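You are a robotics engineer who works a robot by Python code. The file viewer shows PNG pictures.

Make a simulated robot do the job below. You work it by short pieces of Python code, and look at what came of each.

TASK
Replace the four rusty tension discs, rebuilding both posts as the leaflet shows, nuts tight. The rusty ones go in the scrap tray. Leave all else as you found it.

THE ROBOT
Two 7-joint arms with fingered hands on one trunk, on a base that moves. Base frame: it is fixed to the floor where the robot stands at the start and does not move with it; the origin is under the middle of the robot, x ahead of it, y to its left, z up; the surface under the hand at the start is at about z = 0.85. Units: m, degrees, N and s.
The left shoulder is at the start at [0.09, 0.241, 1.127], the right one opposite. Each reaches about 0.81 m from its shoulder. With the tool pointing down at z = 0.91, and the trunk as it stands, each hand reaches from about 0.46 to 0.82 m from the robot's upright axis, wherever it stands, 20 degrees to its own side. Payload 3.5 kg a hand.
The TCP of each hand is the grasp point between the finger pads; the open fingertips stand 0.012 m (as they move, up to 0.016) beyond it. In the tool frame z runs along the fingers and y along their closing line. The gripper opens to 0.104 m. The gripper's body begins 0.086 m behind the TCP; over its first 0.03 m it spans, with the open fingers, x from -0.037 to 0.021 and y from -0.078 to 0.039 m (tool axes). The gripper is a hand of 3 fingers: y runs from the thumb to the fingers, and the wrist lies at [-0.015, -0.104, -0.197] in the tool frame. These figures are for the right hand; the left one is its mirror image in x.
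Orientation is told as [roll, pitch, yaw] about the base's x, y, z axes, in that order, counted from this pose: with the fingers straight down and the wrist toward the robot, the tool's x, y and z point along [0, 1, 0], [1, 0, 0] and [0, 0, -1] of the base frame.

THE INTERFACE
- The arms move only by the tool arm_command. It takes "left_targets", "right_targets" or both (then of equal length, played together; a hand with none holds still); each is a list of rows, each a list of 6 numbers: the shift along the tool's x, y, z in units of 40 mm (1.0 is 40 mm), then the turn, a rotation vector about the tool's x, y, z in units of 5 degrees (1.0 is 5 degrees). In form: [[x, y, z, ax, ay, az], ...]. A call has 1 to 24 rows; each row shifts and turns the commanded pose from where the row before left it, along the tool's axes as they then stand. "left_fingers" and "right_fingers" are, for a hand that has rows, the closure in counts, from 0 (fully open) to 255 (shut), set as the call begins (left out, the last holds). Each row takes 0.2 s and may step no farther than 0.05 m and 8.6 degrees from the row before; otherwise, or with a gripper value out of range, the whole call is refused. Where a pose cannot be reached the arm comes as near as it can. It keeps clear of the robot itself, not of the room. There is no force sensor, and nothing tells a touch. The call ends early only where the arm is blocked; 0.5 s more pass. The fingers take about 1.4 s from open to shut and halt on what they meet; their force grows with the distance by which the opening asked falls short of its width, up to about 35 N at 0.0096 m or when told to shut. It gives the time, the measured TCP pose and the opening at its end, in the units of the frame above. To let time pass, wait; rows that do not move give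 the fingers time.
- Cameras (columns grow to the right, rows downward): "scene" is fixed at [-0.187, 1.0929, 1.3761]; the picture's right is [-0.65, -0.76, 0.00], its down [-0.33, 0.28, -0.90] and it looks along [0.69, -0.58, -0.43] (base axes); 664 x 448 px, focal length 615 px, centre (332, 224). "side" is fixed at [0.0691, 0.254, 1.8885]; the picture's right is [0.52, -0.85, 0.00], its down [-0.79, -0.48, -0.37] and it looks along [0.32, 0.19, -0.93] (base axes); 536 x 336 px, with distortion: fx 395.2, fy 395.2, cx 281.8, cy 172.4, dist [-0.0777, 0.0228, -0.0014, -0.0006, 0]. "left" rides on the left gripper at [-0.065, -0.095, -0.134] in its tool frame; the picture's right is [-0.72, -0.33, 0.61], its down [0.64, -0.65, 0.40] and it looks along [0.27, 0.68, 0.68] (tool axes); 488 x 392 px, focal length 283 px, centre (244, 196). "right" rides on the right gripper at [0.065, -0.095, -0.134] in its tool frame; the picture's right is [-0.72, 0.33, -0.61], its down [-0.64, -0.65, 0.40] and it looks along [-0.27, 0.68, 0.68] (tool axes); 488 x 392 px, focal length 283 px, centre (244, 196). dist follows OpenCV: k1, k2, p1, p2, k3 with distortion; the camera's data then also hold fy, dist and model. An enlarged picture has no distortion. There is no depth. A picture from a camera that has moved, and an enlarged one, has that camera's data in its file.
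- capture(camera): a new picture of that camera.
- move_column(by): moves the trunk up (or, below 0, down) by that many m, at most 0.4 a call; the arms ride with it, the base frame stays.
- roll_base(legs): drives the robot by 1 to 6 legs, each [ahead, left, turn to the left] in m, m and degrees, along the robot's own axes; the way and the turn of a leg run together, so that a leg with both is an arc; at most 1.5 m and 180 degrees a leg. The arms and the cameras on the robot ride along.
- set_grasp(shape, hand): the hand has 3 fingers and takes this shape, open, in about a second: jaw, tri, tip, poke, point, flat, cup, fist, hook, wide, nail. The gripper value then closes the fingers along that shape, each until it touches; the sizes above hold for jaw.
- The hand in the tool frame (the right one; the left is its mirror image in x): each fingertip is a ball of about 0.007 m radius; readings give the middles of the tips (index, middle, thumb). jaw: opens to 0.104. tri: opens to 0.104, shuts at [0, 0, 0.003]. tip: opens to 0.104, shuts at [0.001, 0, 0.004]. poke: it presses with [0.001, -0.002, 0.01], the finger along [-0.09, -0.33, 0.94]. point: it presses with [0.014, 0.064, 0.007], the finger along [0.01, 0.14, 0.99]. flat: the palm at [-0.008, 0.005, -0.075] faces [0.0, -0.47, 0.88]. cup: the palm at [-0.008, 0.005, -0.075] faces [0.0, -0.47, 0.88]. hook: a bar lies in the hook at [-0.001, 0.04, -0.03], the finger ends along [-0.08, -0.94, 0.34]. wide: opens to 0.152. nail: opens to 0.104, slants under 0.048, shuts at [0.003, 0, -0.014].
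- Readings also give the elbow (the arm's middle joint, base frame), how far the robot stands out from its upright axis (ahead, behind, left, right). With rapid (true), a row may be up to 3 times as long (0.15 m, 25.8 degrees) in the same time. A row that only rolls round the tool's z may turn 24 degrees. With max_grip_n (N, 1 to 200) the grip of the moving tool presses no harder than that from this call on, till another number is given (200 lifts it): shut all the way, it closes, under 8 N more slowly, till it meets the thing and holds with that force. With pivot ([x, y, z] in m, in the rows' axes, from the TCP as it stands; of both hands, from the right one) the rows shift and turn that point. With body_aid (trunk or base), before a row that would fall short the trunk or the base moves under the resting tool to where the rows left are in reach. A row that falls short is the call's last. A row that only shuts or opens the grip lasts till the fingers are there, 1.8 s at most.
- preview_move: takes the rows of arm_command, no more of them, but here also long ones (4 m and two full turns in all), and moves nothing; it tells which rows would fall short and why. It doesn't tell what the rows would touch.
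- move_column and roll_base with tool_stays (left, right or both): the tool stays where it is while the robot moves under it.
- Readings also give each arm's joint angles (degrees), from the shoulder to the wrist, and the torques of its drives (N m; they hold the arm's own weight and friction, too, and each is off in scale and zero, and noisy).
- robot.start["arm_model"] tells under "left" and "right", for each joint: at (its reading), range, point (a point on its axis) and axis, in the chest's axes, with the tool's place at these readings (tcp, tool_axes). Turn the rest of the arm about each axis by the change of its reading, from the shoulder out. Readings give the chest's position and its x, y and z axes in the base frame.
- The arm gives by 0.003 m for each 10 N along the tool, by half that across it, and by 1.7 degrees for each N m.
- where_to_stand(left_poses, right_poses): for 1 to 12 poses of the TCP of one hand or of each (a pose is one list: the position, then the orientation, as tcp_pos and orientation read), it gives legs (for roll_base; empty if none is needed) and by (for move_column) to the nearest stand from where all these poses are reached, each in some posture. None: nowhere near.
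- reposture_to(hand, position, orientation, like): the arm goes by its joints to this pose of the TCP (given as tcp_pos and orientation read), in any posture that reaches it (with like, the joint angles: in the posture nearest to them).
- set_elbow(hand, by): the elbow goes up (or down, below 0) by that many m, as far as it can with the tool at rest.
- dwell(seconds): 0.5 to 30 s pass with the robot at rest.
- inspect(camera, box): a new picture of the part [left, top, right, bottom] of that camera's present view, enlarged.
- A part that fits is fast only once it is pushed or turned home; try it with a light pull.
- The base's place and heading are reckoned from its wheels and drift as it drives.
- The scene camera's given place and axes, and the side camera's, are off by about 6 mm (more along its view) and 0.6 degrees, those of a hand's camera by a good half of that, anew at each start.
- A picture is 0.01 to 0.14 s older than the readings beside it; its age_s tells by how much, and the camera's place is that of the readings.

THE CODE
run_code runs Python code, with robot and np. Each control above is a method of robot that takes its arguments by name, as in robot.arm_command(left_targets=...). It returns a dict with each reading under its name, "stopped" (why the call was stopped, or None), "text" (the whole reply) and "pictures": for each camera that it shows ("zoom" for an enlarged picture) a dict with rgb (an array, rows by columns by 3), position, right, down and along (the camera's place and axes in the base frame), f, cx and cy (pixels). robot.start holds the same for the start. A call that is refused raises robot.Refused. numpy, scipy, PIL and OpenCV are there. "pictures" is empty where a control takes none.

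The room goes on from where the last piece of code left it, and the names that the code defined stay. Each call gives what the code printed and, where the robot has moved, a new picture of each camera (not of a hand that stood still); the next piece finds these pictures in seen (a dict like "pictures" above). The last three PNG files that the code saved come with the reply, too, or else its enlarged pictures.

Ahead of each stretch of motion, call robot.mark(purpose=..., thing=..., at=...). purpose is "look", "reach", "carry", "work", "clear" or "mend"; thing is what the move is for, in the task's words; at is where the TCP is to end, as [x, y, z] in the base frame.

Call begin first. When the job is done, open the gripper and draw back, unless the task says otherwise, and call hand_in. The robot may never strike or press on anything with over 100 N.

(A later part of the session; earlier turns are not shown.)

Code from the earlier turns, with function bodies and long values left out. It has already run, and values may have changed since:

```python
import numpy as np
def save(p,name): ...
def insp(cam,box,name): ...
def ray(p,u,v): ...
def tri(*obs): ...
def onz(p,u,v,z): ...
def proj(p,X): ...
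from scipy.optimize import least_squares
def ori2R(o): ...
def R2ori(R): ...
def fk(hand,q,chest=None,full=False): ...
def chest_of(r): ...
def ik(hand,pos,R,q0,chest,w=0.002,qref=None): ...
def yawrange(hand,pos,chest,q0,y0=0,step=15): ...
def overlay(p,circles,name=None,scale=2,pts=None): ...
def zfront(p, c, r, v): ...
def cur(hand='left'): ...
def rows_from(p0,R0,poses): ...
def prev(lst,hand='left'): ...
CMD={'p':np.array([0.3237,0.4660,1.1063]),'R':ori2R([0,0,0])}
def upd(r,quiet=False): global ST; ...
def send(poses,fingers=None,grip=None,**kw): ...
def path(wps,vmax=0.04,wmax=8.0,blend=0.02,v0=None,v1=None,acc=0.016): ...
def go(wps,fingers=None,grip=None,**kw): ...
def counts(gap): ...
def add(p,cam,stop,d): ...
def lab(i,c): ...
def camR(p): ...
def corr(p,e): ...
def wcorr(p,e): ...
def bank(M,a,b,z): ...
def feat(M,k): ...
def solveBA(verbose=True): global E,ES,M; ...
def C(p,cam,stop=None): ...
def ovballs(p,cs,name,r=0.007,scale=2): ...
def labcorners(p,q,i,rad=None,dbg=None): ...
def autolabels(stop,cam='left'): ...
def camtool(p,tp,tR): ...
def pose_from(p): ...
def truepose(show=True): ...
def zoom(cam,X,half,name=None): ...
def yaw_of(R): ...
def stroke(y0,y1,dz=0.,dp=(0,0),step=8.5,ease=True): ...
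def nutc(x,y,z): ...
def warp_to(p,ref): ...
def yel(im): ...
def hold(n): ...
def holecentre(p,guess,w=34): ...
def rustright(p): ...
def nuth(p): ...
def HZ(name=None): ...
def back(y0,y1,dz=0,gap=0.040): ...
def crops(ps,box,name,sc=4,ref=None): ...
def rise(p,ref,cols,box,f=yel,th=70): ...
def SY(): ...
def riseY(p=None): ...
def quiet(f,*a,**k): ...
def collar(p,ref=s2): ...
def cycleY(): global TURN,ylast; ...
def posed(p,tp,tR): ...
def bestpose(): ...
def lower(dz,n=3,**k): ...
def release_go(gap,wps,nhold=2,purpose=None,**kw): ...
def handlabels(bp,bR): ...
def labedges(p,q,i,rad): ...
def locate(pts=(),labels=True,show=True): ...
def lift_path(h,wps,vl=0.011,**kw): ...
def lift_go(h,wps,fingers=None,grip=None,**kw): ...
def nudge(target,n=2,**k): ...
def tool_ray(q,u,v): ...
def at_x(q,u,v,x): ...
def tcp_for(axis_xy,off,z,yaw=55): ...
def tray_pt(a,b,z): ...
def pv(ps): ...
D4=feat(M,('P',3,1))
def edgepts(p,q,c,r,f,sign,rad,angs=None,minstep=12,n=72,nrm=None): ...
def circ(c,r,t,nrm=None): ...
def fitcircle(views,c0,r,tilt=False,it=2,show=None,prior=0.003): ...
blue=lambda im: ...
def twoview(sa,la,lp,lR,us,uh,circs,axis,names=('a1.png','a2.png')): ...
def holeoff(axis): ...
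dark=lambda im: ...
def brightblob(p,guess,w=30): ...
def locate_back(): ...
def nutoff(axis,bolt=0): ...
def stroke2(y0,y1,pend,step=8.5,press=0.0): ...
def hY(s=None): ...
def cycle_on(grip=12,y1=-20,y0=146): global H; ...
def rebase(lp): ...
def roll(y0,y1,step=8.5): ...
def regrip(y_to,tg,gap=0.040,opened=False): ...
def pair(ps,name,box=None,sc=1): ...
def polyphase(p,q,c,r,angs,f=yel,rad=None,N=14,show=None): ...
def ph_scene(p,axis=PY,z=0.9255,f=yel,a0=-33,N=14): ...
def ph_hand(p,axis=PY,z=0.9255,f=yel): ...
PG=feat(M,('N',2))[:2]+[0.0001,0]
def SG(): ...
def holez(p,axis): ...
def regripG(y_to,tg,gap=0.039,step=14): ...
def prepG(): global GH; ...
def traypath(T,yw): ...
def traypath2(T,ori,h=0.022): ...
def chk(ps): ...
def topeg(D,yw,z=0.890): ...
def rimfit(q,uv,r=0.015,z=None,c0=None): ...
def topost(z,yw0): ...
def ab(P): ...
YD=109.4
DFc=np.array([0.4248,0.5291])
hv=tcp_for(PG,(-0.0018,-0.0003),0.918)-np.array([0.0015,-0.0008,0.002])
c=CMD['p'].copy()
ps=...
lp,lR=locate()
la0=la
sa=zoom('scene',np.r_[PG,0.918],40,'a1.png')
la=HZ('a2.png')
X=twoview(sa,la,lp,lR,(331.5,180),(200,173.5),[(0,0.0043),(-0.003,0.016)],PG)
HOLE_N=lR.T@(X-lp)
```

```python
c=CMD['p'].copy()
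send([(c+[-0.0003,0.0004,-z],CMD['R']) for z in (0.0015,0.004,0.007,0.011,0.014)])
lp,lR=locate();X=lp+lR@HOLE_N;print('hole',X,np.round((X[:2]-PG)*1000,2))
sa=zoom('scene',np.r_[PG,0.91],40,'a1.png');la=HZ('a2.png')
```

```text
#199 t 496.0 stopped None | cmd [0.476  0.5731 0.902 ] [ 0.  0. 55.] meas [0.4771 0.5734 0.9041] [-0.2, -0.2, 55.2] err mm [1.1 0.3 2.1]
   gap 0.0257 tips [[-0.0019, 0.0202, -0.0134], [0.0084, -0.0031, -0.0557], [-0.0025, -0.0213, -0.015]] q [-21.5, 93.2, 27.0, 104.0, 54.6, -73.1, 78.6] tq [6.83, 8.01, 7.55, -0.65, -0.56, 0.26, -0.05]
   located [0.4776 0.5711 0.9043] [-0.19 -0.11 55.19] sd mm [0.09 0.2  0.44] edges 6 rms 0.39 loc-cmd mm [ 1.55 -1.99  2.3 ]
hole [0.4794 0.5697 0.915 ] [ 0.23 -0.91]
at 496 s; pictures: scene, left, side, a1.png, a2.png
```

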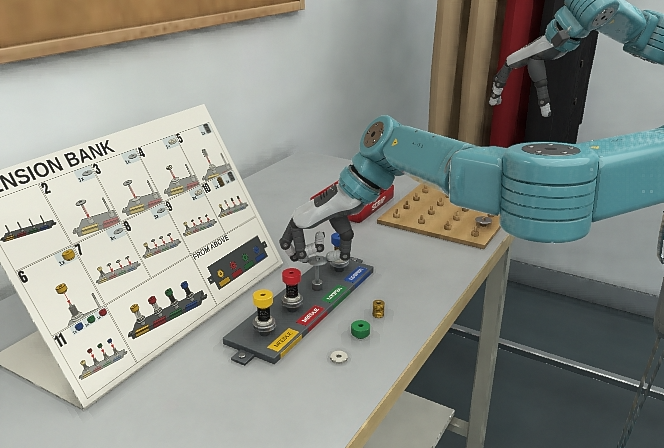

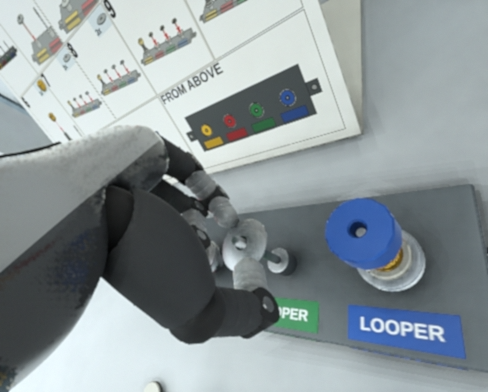

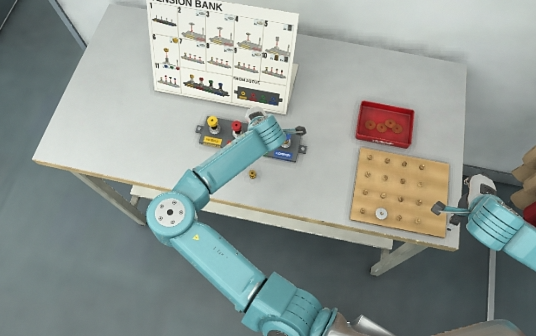

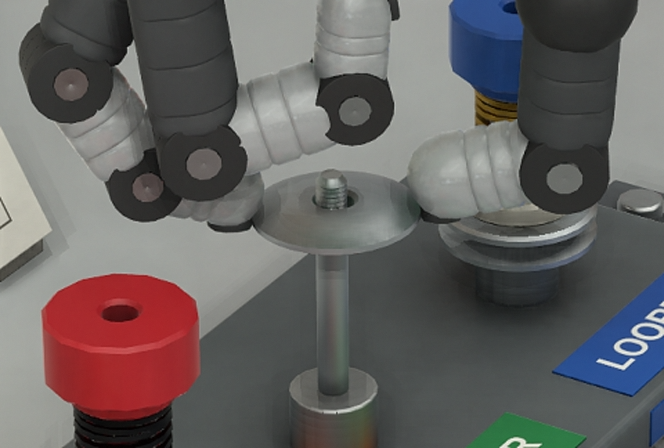

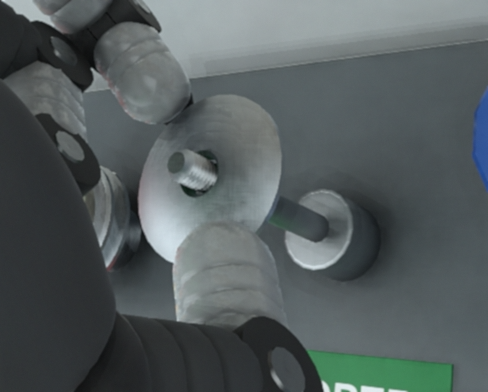

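```python
c=CMD['p'].copy();H=0.0363
send([(c+[-0.0002,0.0007,-z],CMD['R']) for z in (0.003,0.010,0.018,0.026,0.032,0.035,H)])
lp,lR=locate();X=lp+lR@HOLE_N;print('hole',X,np.round((X[:2]-PG)*1000,2))
sa=zoom('scene',np.r_[PG,0.89],40,'a1.png');la=HZ('a2.png')
```

```text
#200 t 497.6 stopped None | cmd [0.4758 0.5738 0.8657] [ 0.  0. 55.] meas [0.4774 0.5717 0.8686] [-0.2, -0.3, 55.2] err mm [ 1.6 -2.1  2.9]
   gap 0.0257 tips [[-0.0019, 0.0202, -0.0134], [0.0084, -0.0031, -0.0557], [-0.0025, -0.0213, -0.015]] q [-26.3, 95.5, 23.5, 102.8, 52.6, -66.3, 84.1] tq [7.04, 7.68, 7.05, -0.77, -0.49, 0.18, 0.05]
   located [0.4781 0.5721 0.8678] [-0.28 -0.18 55.17] sd mm [0.04 0.06 0.13] edges 7 rms 0.25 loc-cmd mm [ 2.25 -1.71  2.14]
hole [0.4799 0.5707 0.8786] [0.71 0.07]
at 498 s; pictures: scene, left, side, a1.png, a2.png
```

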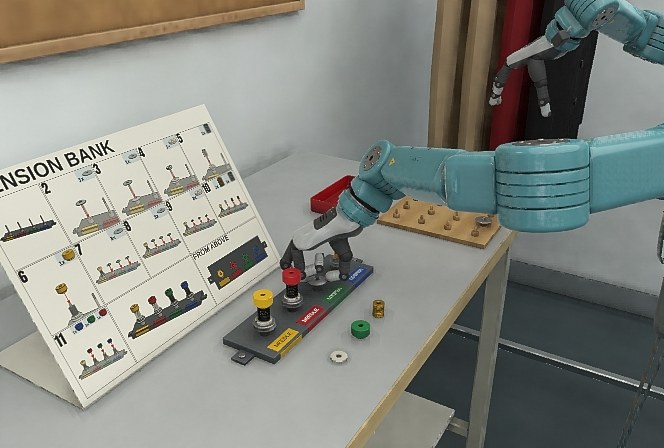

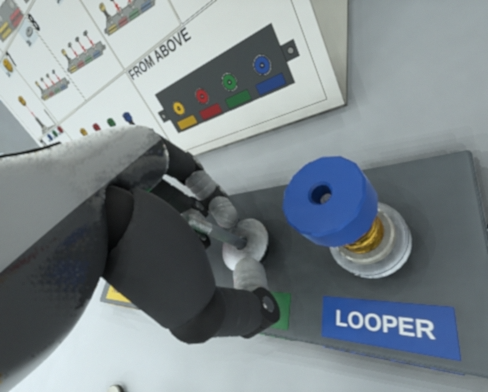

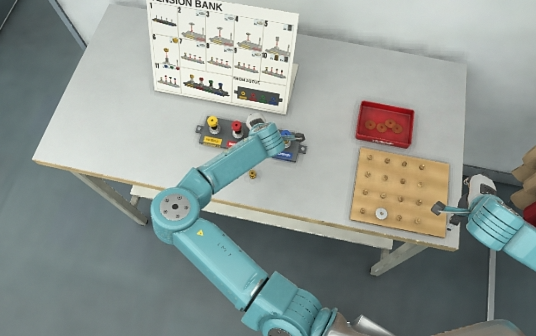

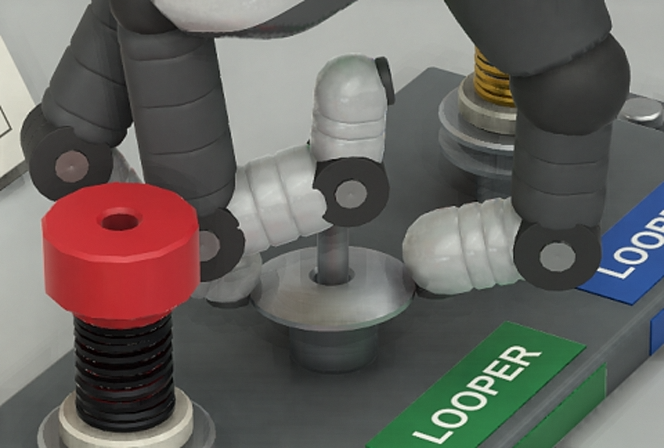

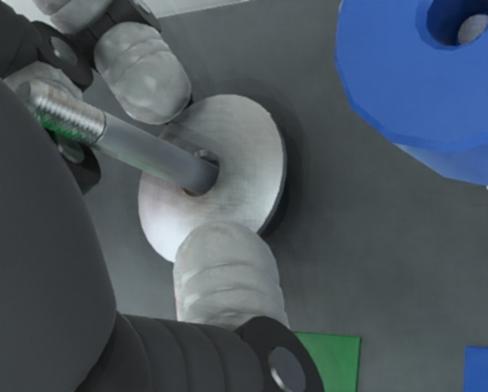

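```python
robot.mark(purpose='clear',thing='new disc, dome up',at=[float(x) for x in CMD['p']])
send(hold(2),fingers=counts(0.038))
lp,lR=locate();print('axis in tool mm',np.round(lR.T@(np.r_[PG,0.8743]-lp)*1000,2))
sa=zoom('scene',np.r_[PG,0.89],40,'a1.png');la=HZ('a2.png')
D4t=np.array([0.4590,0.1740,0.8711])
def toD4(yw,z=0.880):
    c=CMD['p'].copy();hv=tcp_for(D4t[:2],(-0.0022,-0.0003),z,yw)-np.array([0.0017,-0.0008,0.002])
    ps=[(c+[-0.0004,0.0002,h],CMD['R']) for h in (0.003,0.012,0.026,0.042,0.058)]
    CMD['p']=ps[-1][0]
    try: ps+=path([(CMD['p']+[-0.002,-0.008,0.022],53,0.012),(np.r_[c[:2]+(hv[:2]-c[:2])*0.38,0.945],25,0.05),(np.r_[c[:2]+(hv[:2]-c[:2])*0.8,0.898],yw+4,0.04),(np.r_[hv[:2],0.895],yw,0.012),(hv,yw)],vmax=0.04,v0=0.016)
    finally: CMD['p']=c
    return hv,ps
for yw in (-5,-12,-20):
    hv,ps=toD4(yw,0.862);print(yw,len(ps),pv(ps))
```

```text
#201 t 499.0 stopped None | cmd [0.4758 0.5738 0.8657] [ 0.  0. 55.] meas [0.4771 0.5716 0.8685] [-0.2, -0.2, 55.3] err mm [ 1.3 -2.2  2.8]
   gap 0.0373 tips [[-0.0007, 0.027, -0.0129], [0.0092, -0.0043, -0.0475], [-0.0017, -0.0277, -0.015]] q [-26.3, 95.5, 23.5, 102.9, 52.6, -66.3, 84.1] tq [7.37, 7.28, 7.47, -1.04, -0.56, 0.09, -0.09]
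   located [0.4779 0.572  0.8678] [-0.3  -0.11 55.22] sd mm [0.03 0.06 0.13] edges 8 rms 0.3 loc-cmd mm [ 2.06 -1.8   2.11]
axis in tool mm [-1.84 -0.41 -6.48]
-5 19 every row is in reach
-12 19 every row is in reach
-20 20 every row is in reach
at 499 s; pictures: scene, left, side, a1.png, a2.png
```

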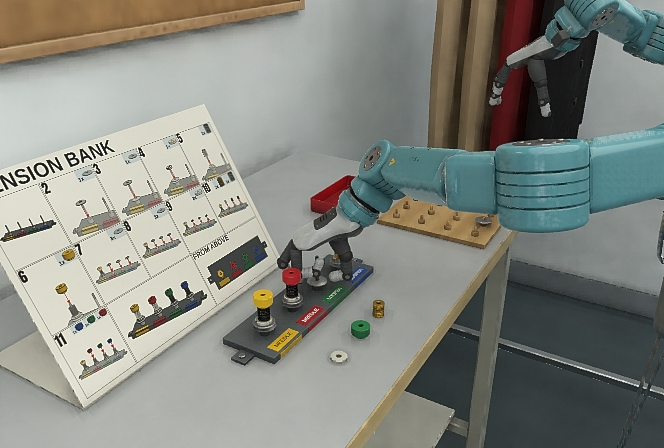

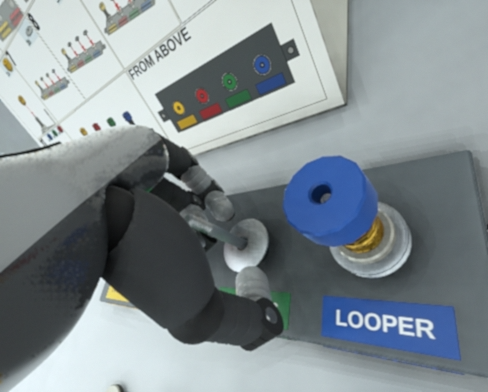

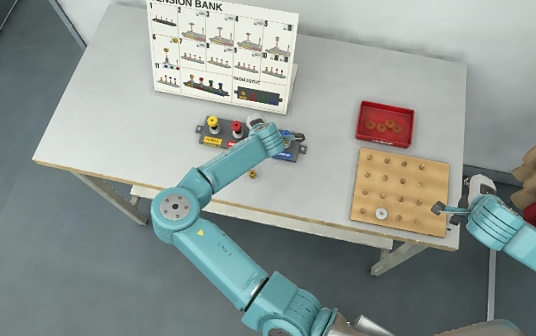

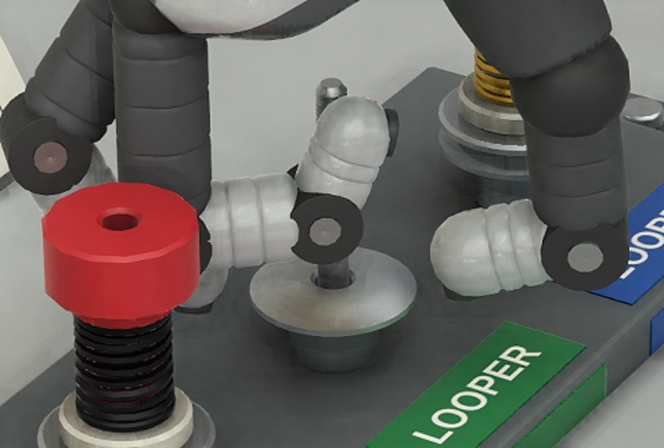

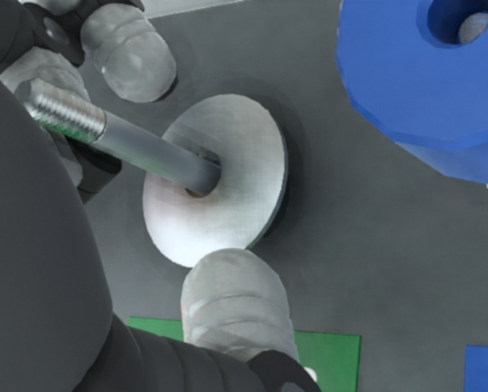

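```python
YP=-10
hv,ps=toD4(YP,0.876)
robot.mark(purpose='reach',thing='new disc, dome down',at=[float(x) for x in tcp_for(D4t[:2],(-0.0022,-0.0003),0.8614,YP)])
print(len(ps),chk(ps));send(ps)
bp,bR=bestpose();print(bp,R2ori(bR))
sa=zoom('scene',np.r_[D4[:2],0.878],36);la=HZ()
NT=[[-0.0012,0.0265,-0.0135],[0.009,-0.004,-0.0475],[-0.0012,-0.0272,-0.0146]]
ovballs(C(sa,'scene'),[bp+bR@np.array(t) for t in NT],'a1.png')
overlay(posed(la,bp,bR),[(*D4t,0.016)],'a2.png')
save(SG(),'a3.png')
```

```text
19 ok
#202 t 503.3 stopped None | cmd [0.458  0.1769 0.874 ] [  0.   0. -10.] meas [0.4594 0.1746 0.8778] [0.1, 0.3, -9.9] err mm [ 1.4 -2.3  3.8]
   gap 0.0377 tips [[-0.0007, 0.027, -0.0129], [0.0081, -0.0038, -0.0475], [-0.0017, -0.0277, -0.015]] q [-50.4, 134.4, 45.5, 134.8, 44.5, -56.0, 96.0] tq [11.01, 0.42, 5.93, -0.97, -0.48, 0.06, -0.1]
[0.4598 0.1752 0.8767] [ 0.0667  0.2446 -9.8801]
at 503 s; pictures: scene, left, side, a1.png, a2.png, a3.png
```

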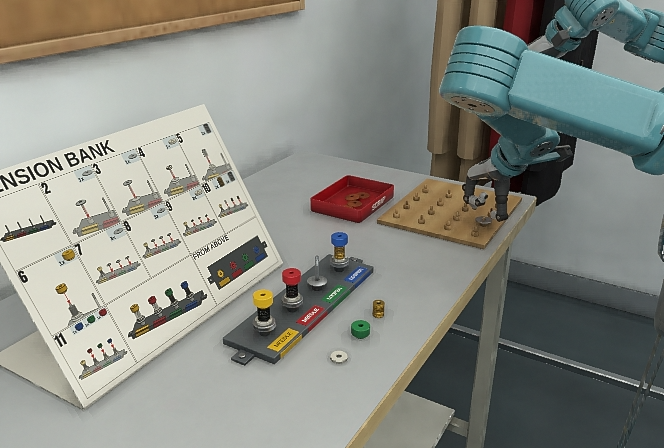

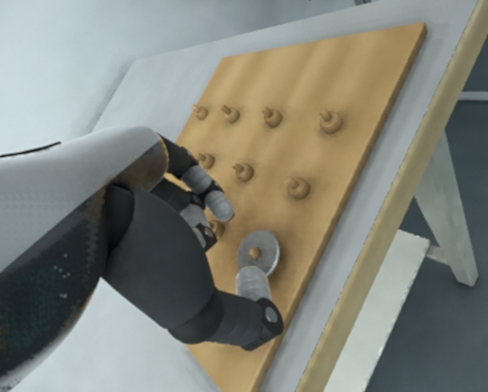

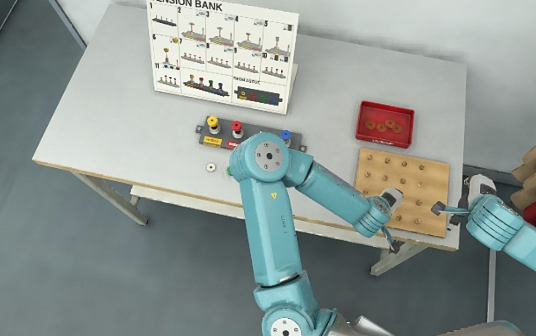

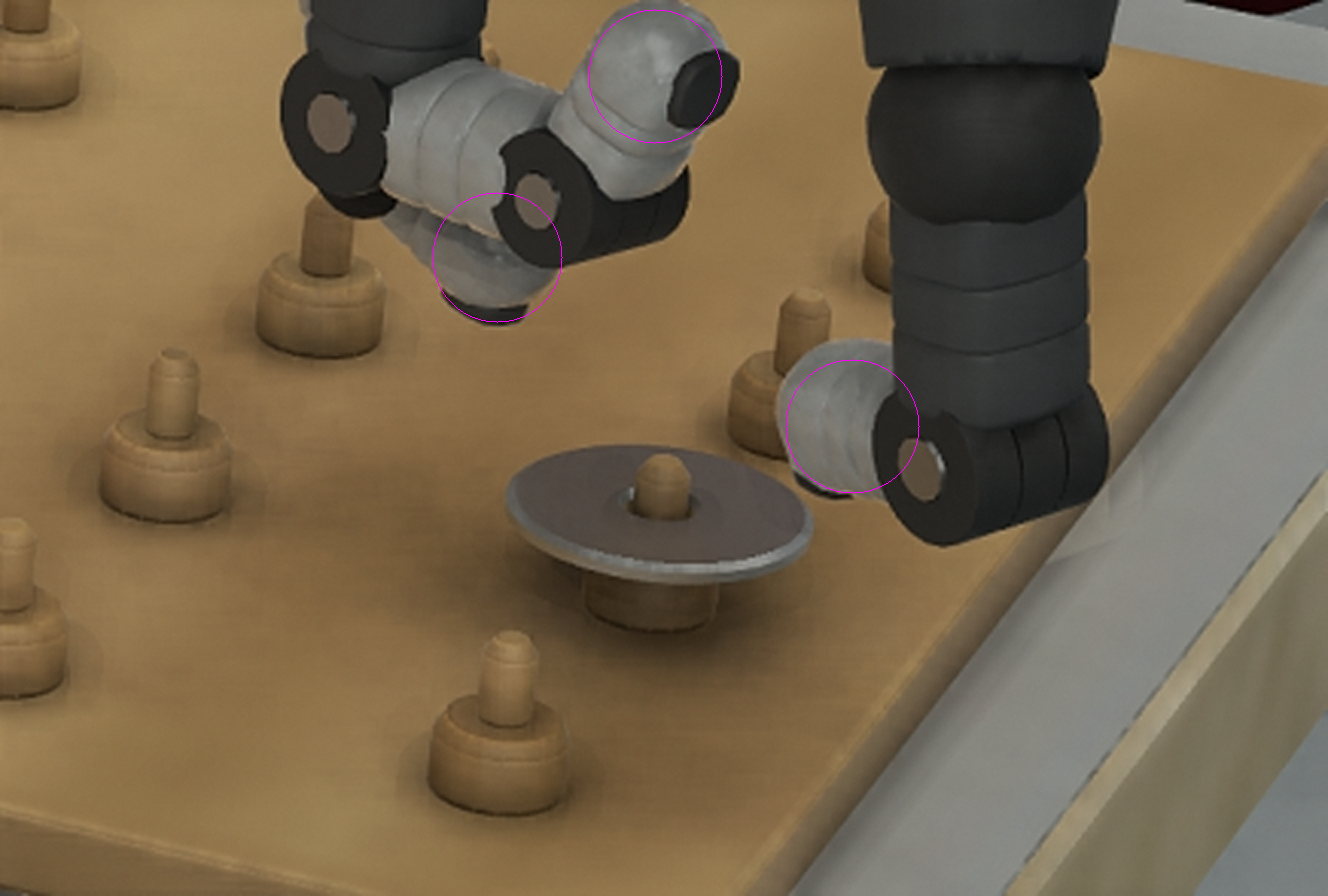

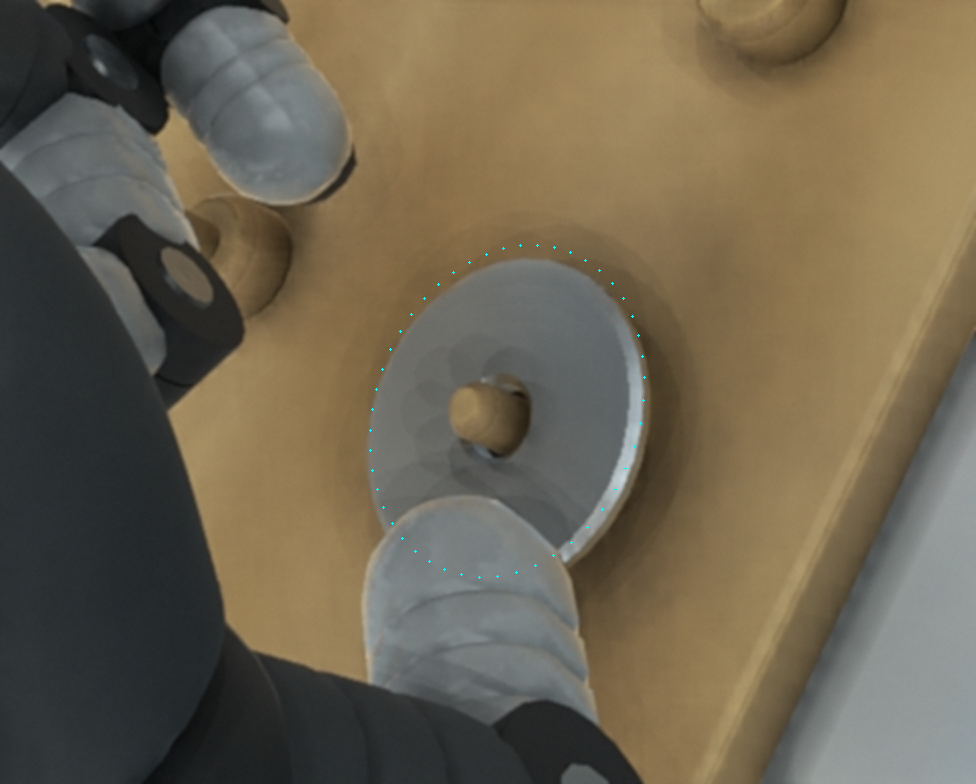

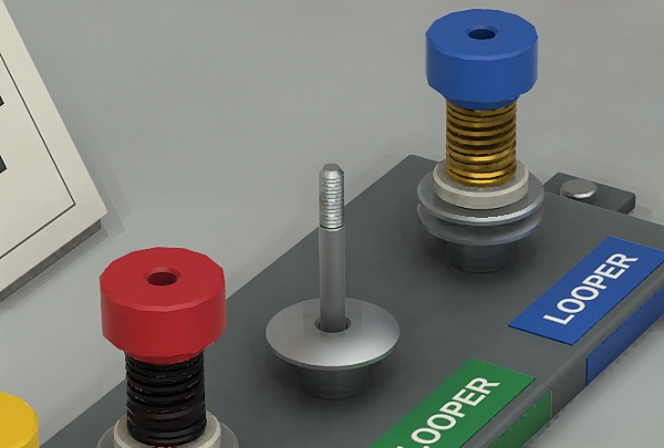

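```python
qh=posed(la,bp,bR);qs=C(sa,'scene')
uvh=np.array([(369,450),(378,385),(415,322),(470,276),(535,259),(600,283),(640,350),(650,420),(637,478),(600,533)])/2
uvs=np.array([(505,494),(540,462),(640,444),(760,467),(815,522),(770,571),(680,583),(560,550)])/2
print('scene',rimfit(qs,uvs,r=0.016,z=0.8711,c0=D4t))
for dz in (0,0.0007):
    c2,res=rimfit(posed(la,bp+[0,0,dz],bR),uvh,r=0.016,z=0.8711,c0=D4t);print(dz,c2,res,np.round(bR.T@(np.r_[c2,0.8711]-bp-[0,0,dz])*1000,2))
c3,res=rimfit(qh,uvh,r=0.016,c0=D4t);print(c3,res)
```

```text
scene (array([0.4581, 0.1737]), array([ 0.46,  0.33,  1.26,  1.13, -0.31,  0.69,  1.77,  0.12]))
0 [0.4576 0.1747] [ 0.26  0.63  0.22  0.   -0.    0.05 -0.06  0.45  0.58  0.1 ] [-0.86 -2.03  5.58]
0.0007 [0.4582 0.1749] [ 0.37  0.72  0.28  0.03  0.01  0.06 -0.03  0.51  0.67  0.2 ] [-0.59 -1.52  6.28]
[0.4556 0.1741 0.8737] [-0.18  0.29  0.01 -0.1  -0.04  0.   -0.18  0.22  0.27 -0.3 ]
at 503 s; pictures: none, as the robot has not moved
```

```python
d=np.array([-0.0014,0.0006,-0.0150])
send([(CMD['p']+d*np.array([min(1,2*u),min(1,2*u),u]),CMD['R']) for u in (0.35,0.72,0.93,1)])
bp,bR=bestpose();print(bp,R2ori(bR))
sa=zoom('scene',np.r_[D4[:2],0.878],36);la=HZ()
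ovballs(C(sa,'scene'),[bp+bR@np.array(t) for t in NT],'a1.png')
overlay(posed(la,bp,bR),[(0.4580,0.1748,0.8711,0.016)],'a2.png');
print(np.round(bR.T@(np.r_[0.4580,0.1748,0.8711]-bp)*1000,2))
```

```text
#203 t 504.4 stopped None | cmd [0.4566 0.1775 0.859 ] [  0.   0. -10.] meas [0.4582 0.1762 0.8621] [0.1, 0.3, -9.8] err mm [ 1.6 -1.3  3.1]
   gap 0.0377 tips [[-0.0007, 0.027, -0.0129], [0.0081, -0.0038, -0.0475], [-0.0017, -0.0277, -0.015]] q [-53.2, 134.4, 44.8, 134.5, 40.7, -56.2, 97.8] tq [10.75, 1.02, 6.03, -0.39, -0.56, -0.02, -0.07]
[0.4583 0.1767 0.8612] [ 0.1069  0.2736 -9.8129]
[-1.87 -0.05 -9.93]
at 504 s; pictures: scene, left, side, a1.png, a2.png
```

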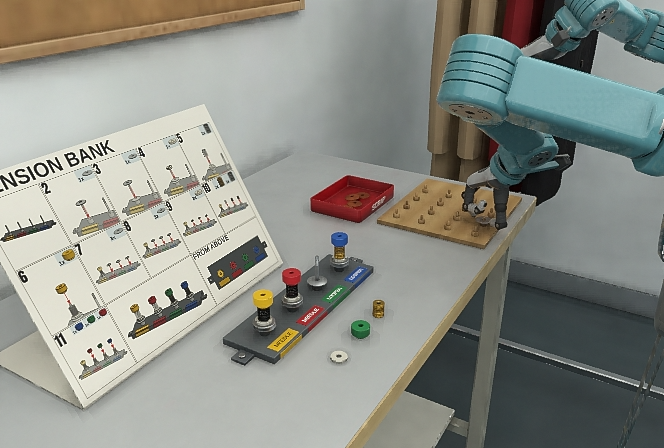

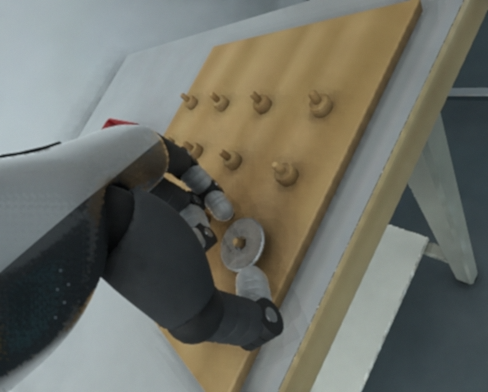

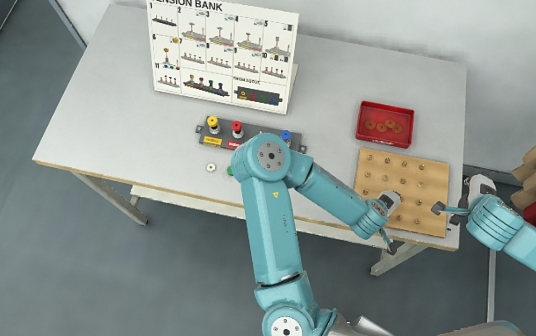

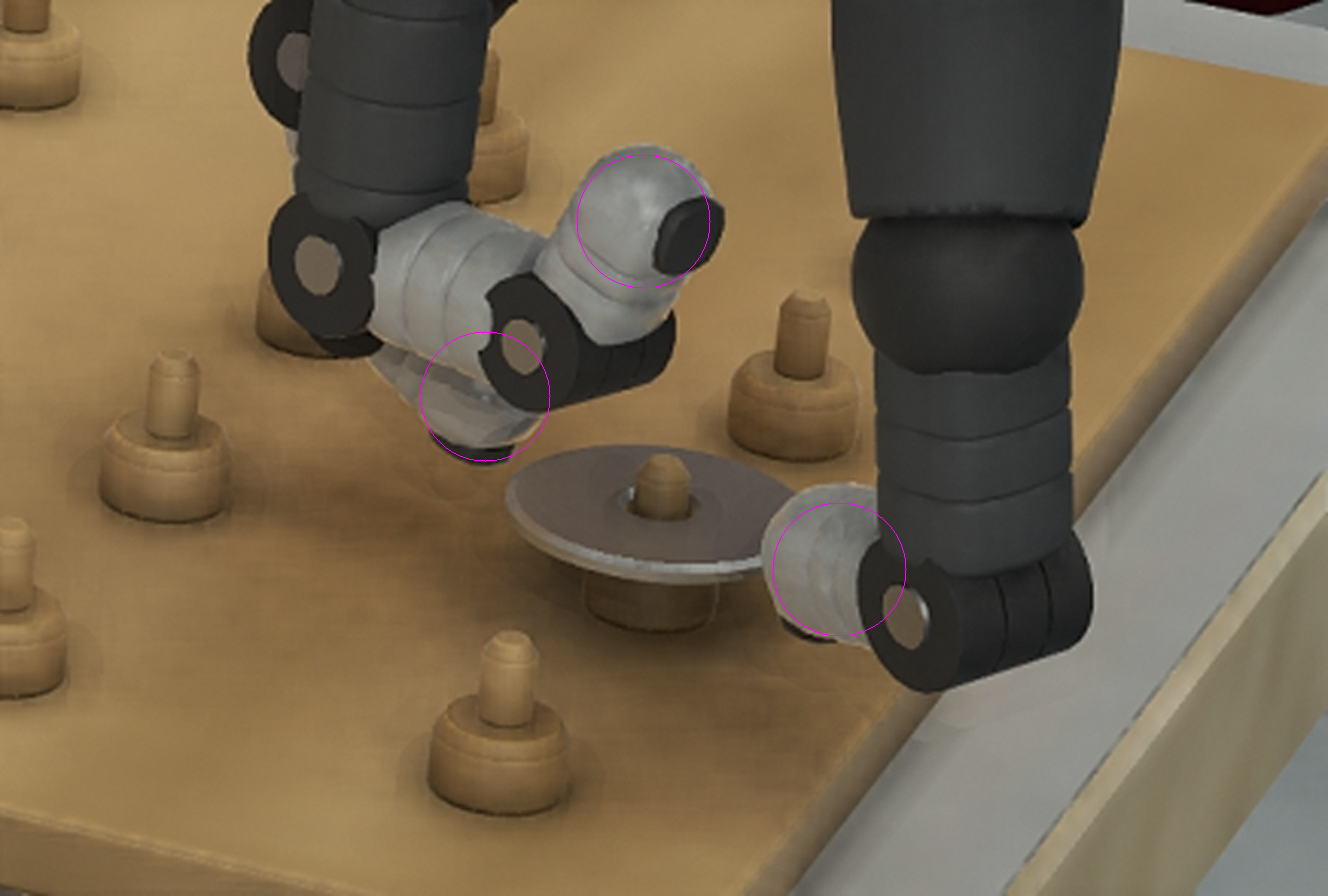

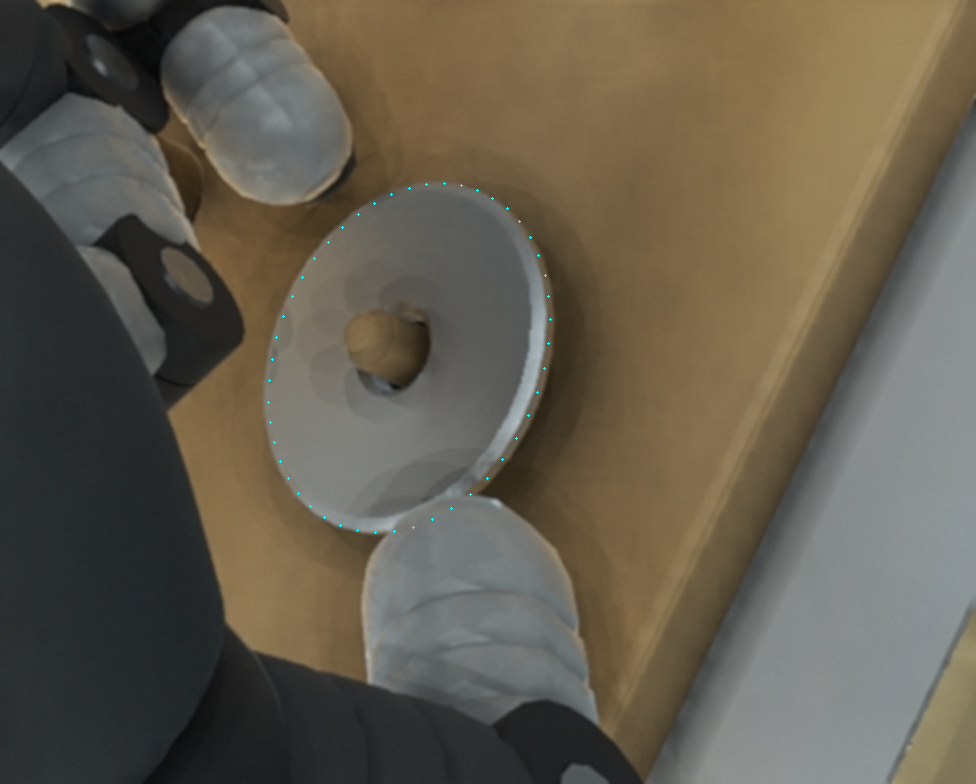

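```python
send(hold(1),fingers=255,grip=5)
la0=la;sa=zoom('scene',np.r_[D4[:2],0.878],36,'a1.png');la=HZ();pair([la0,la],'a2.png',sc=1.5)
```

```text
#204 t 505.8 stopped None | cmd [0.4566 0.1775 0.859 ] [  0.   0. -10.] meas [0.458  0.1768 0.8632] [0.1, 0.3, -9.9] err mm [ 1.4 -0.7  4.2]
   gap 0.0255 tips [[-0.0022, 0.0192, -0.0134], [0.0089, -0.0043, -0.0528], [-0.0025, -0.0223, -0.0153]] q [-53.1, 134.4, 44.8, 134.5, 40.8, -56.2, 97.7] tq [10.69, 0.61, 5.36, 0.45, -0.4, 0.01, -0.13]
at 506 s; pictures: scene, left, side, a1.png, a2.png
```

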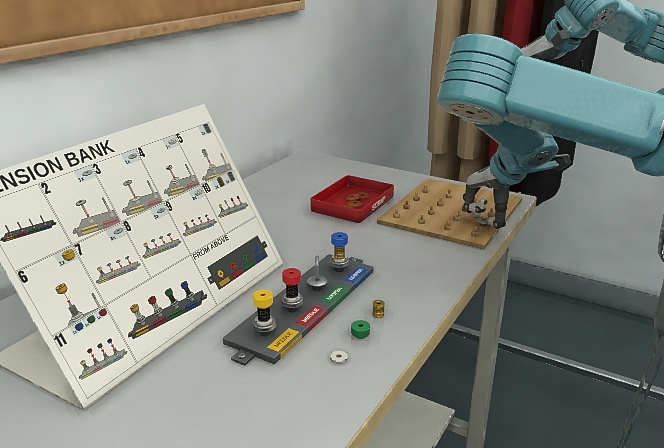

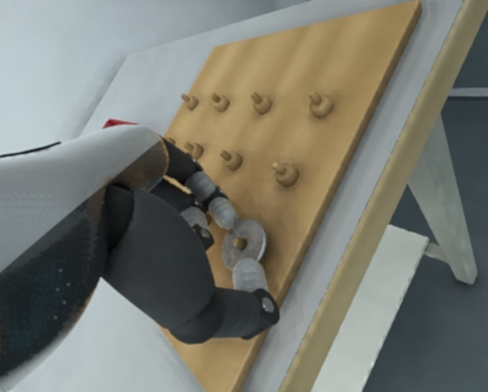

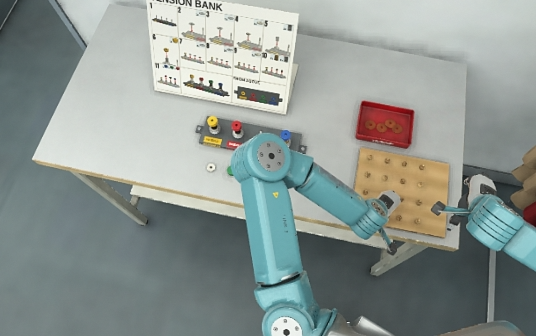

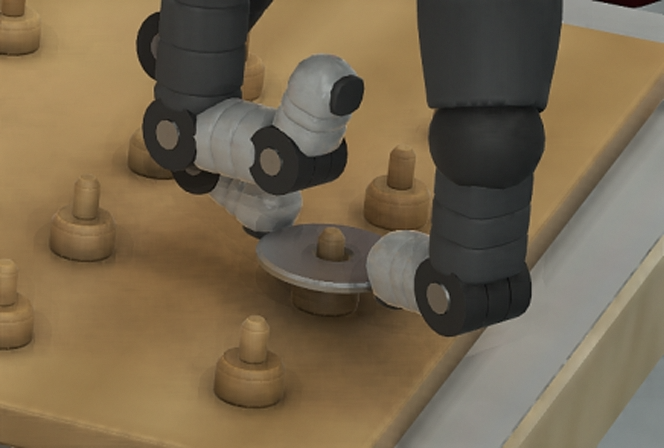

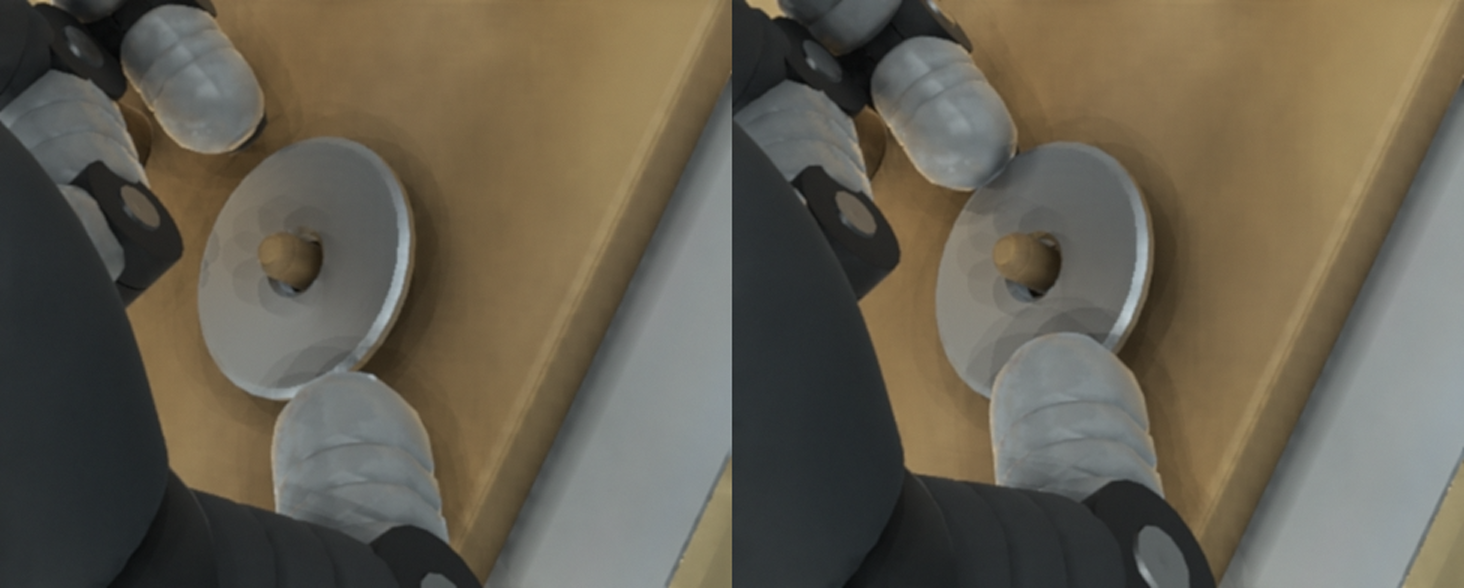

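```python
robot.mark(purpose='carry',thing='new disc, dome down',at=[float(x) for x in tcp_for(PG,(-0.0022,-0.0003),0.8722)])
c=CMD['p'].copy()
send([(c+[0,0,z],CMD['R']) for z in (0.002,0.006,0.012,0.018)])
la0=la;sa=zoom('scene',np.r_[D4[:2],0.885],36,'a1.png');la=HZ();pair([la0,la],'a2.png',sc=1.5)
```

```text
#205 t 507.0 stopped None | cmd [0.4566 0.1775 0.877 ] [  0.   0. -10.] meas [0.459  0.1765 0.8822] [0.1, 0.3, -9.9] err mm [ 2.4 -1.   5.2]
   gap 0.0254 tips [[-0.0028, 0.0193, -0.0131], [0.0089, -0.0028, -0.0561], [-0.0025, -0.0223, -0.0153]] q [-49.5, 133.9, 45.3, 135.5, 44.9, -56.2, 95.9] tq [11.52, 0.73, 5.76, -0.87, -0.47, 0.1, -0.14]
at 507 s; pictures: scene, left, side, a1.png, a2.png
```

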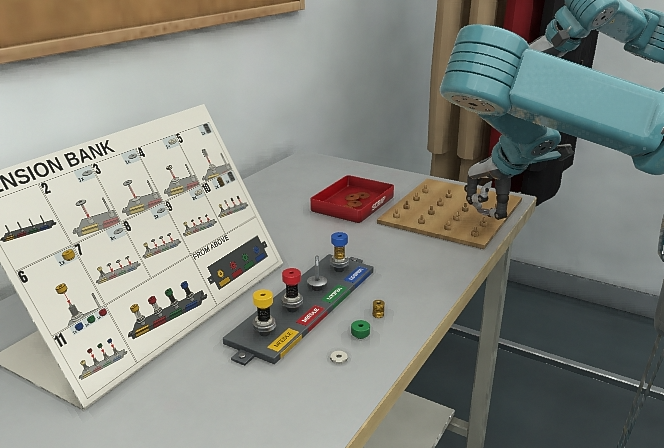

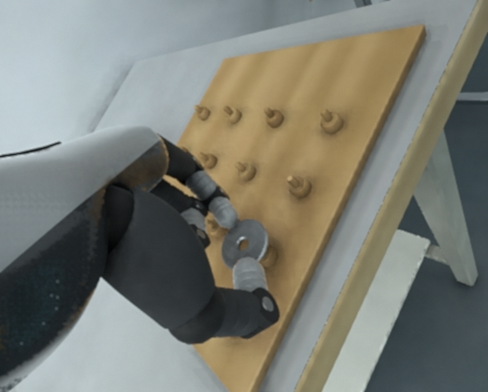

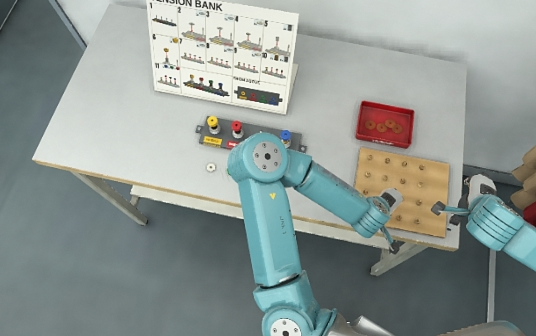

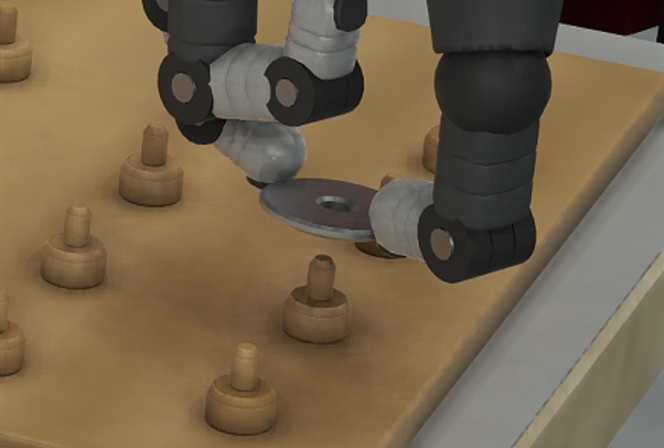

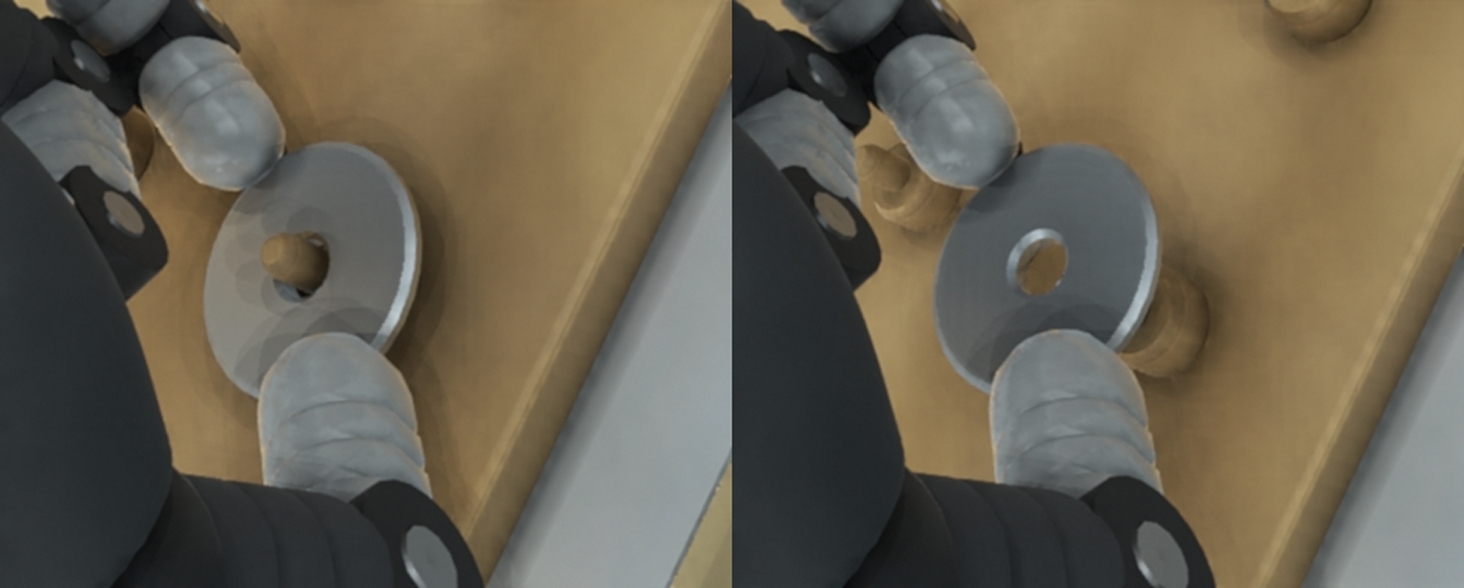

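```python
bp,bR=bestpose()
def tiltfit(views,c0,r=0.0162,freeshift=False):
    th=np.linspace(0,2*np.pi,720,endpoint=False)
    def f(x):
        res=[]
        P=circ(x[:3],r,th,x[3:5])
        for q,uv in views:
            w=proj(q,P);from scipy.spatial import cKDTree
            cen=w.mean(0)
            for p in uv:
                dd=np.linalg.norm(w-p,axis=1);k=dd.argmin();t=w[(k+1)%720]-w[k-1];t/=np.linalg.norm(t);res.append((p-w[k])@np.array([t[1],-t[0]]))
        return np.array(res)
    s=least_squares(f,np.r_[c0,0,0],x_scale=[.001]*3+[.05]*2,diff_step=None)
    return s.x,np.round(s.fun,1)
uvh=(np.array([(935,295),(948,235),(1030,150),(1075,144),(1120,158),(1155,205),(1162,250),(1152,300),(1125,350),(990,393),(955,360)])-[732,0])/1.5
uvs=np.array([(259.5,198),(290,179),(330,179.5),(368,187),(340,239),(300,231),(275,217.5)])
qh=posed(la,bp,bR);qs=C(sa,'scene')
x,res=tiltfit([(qh,uvh),(qs,uvs)],bp+bR@np.array([-0.002,0,-0.009]));print(x[:3],np.degrees(x[3:]),res,np.round(bR.T@(x[:3]-bp)*1000,2))
P=circ(x[:3],0.0162,np.linspace(0,2*np.pi,40),x[3:]);n=np.cross(P[0]-x[:3],P[10]-x[:3]);n/=np.linalg.norm(n);print('normal world',n,'tool',bR.T@n)
overlay(qs,[],'a1.png',pts=P[::2]);overlay(qh,[],'a2.png',pts=P[::2]);
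```

```text
[0.4571 0.174  0.889 ] [-2.3199 -3.4396] [-1.1 -1.3 -0.2  1.9  1.3  0.6  0.3  0.8  0.6  2.1  1.9  2.7  1.   0.7 -0.3 -0.4 -1.4  0.8] [-2.39 -0.65 -8.72]
normal world [-0.0404 -0.0599  0.9974] tool [-0.064  -0.0333 -0.9974]
at 507 s; pictures: a1.png, a2.png
```

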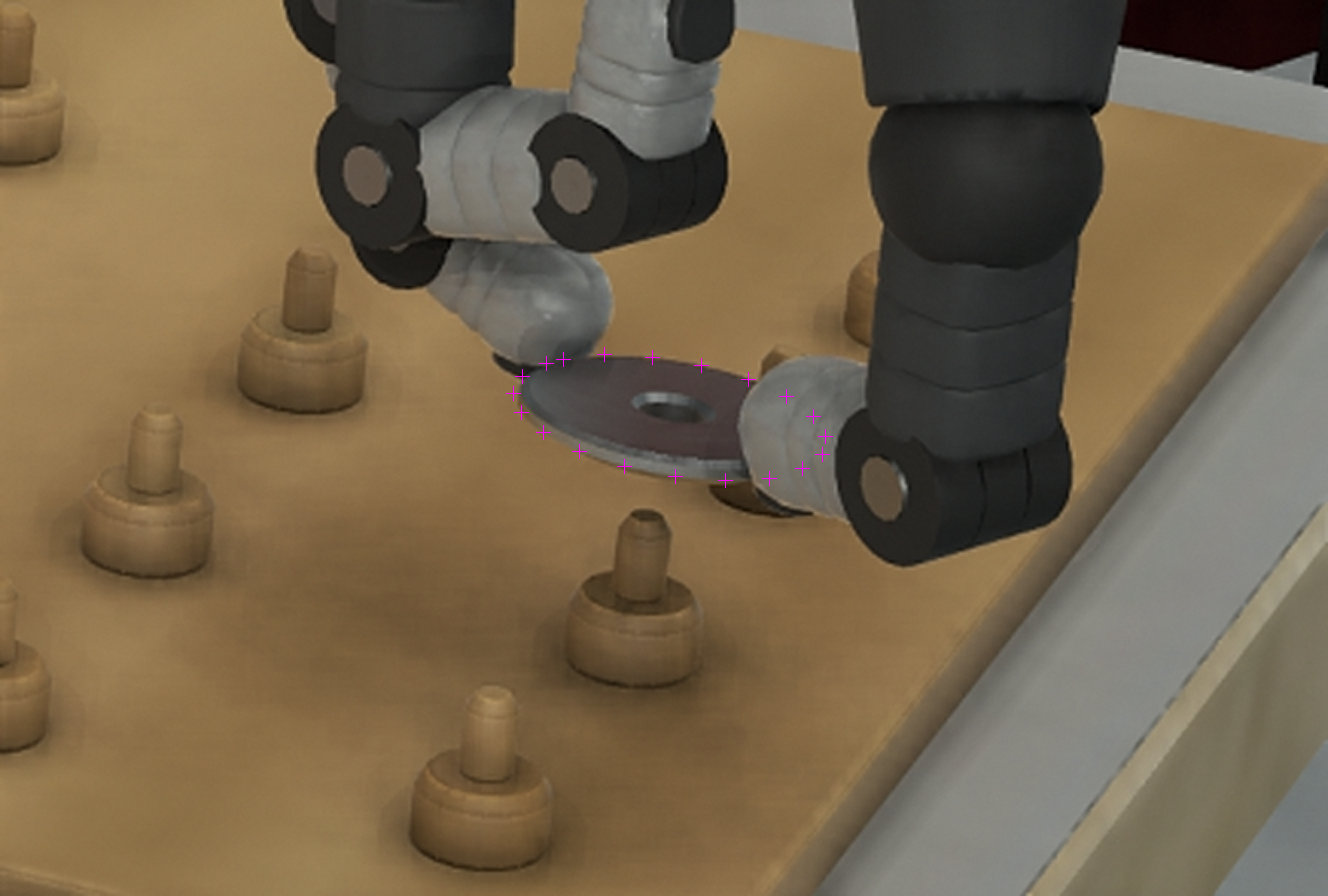

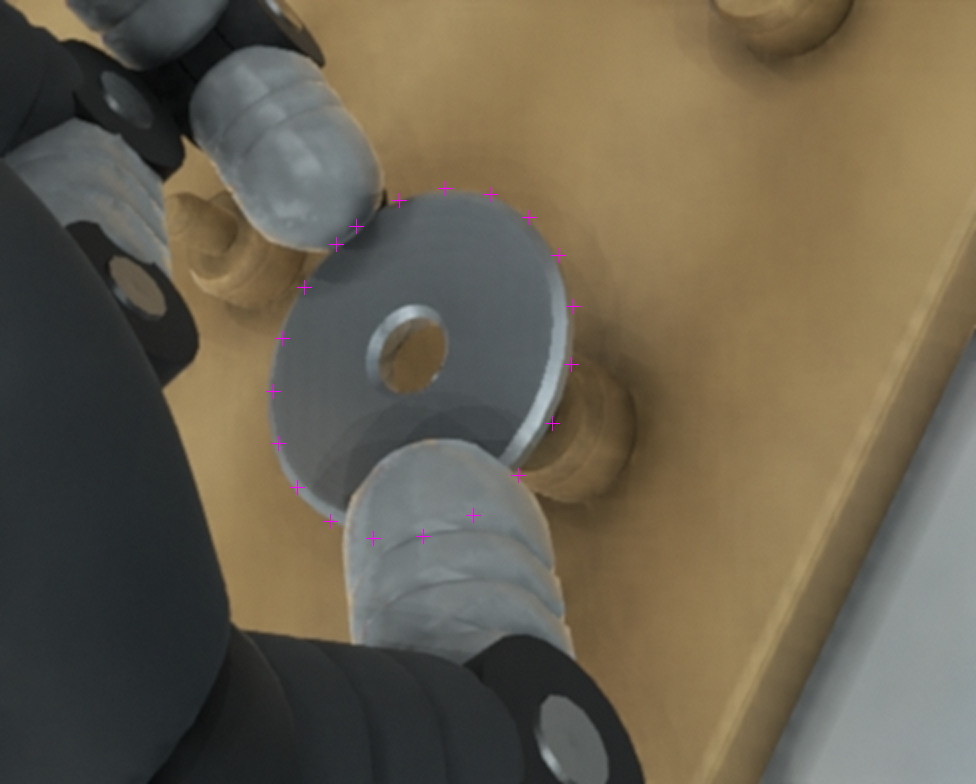

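```python
c=CMD['p'].copy();hv=tcp_for(PG,(-0.0023,-0.0006),0.9195)-np.array([0.0015,-0.0009,0.002])
ps=path([(c+[-0.002,0.13,0.012],12,0.05),(np.array([0.456,0.43,0.929]),35,0.04),(np.r_[hv[:2],0.930],55,0.008),(hv,55)],vmax=0.024,v0=0.003,v1=0.002,acc=0.006)
print(len(ps),chk(ps) if len(ps)<=24 else '')
if len(ps)<=24 and chk(ps)=='ok':
    send(ps)
    lp,lR=locate()
    la0=la;sa=zoom('scene',np.r_[PG,0.918],40,'a1.png');la=HZ('a2.png')
```

```text
22 ok
#206 t 511.7 stopped None | cmd [0.4761 0.5733 0.9175] [ 0.  0. 55.] meas [0.477  0.5735 0.9207] [-0.1, 0.1, 55.2] err mm [0.9 0.2 3.2]
   gap 0.0253 tips [[-0.0028, 0.0193, -0.0131], [0.0089, -0.0028, -0.0561], [-0.0018, -0.0202, -0.0152]] q [-21.7, 93.2, 30.3, 103.5, 56.2, -75.4, 76.2] tq [6.71, 7.5, 7.51, 0.28, -0.67, 0.31, 0.01]
   located [0.4784 0.5722 0.9211] [-0.08  0.08 55.17] sd mm [0.1  0.1  0.22] edges 7 rms 0.36 loc-cmd mm [ 2.29 -1.06  3.61]
at 512 s; pictures: scene, left, side, a1.png, a2.png
```

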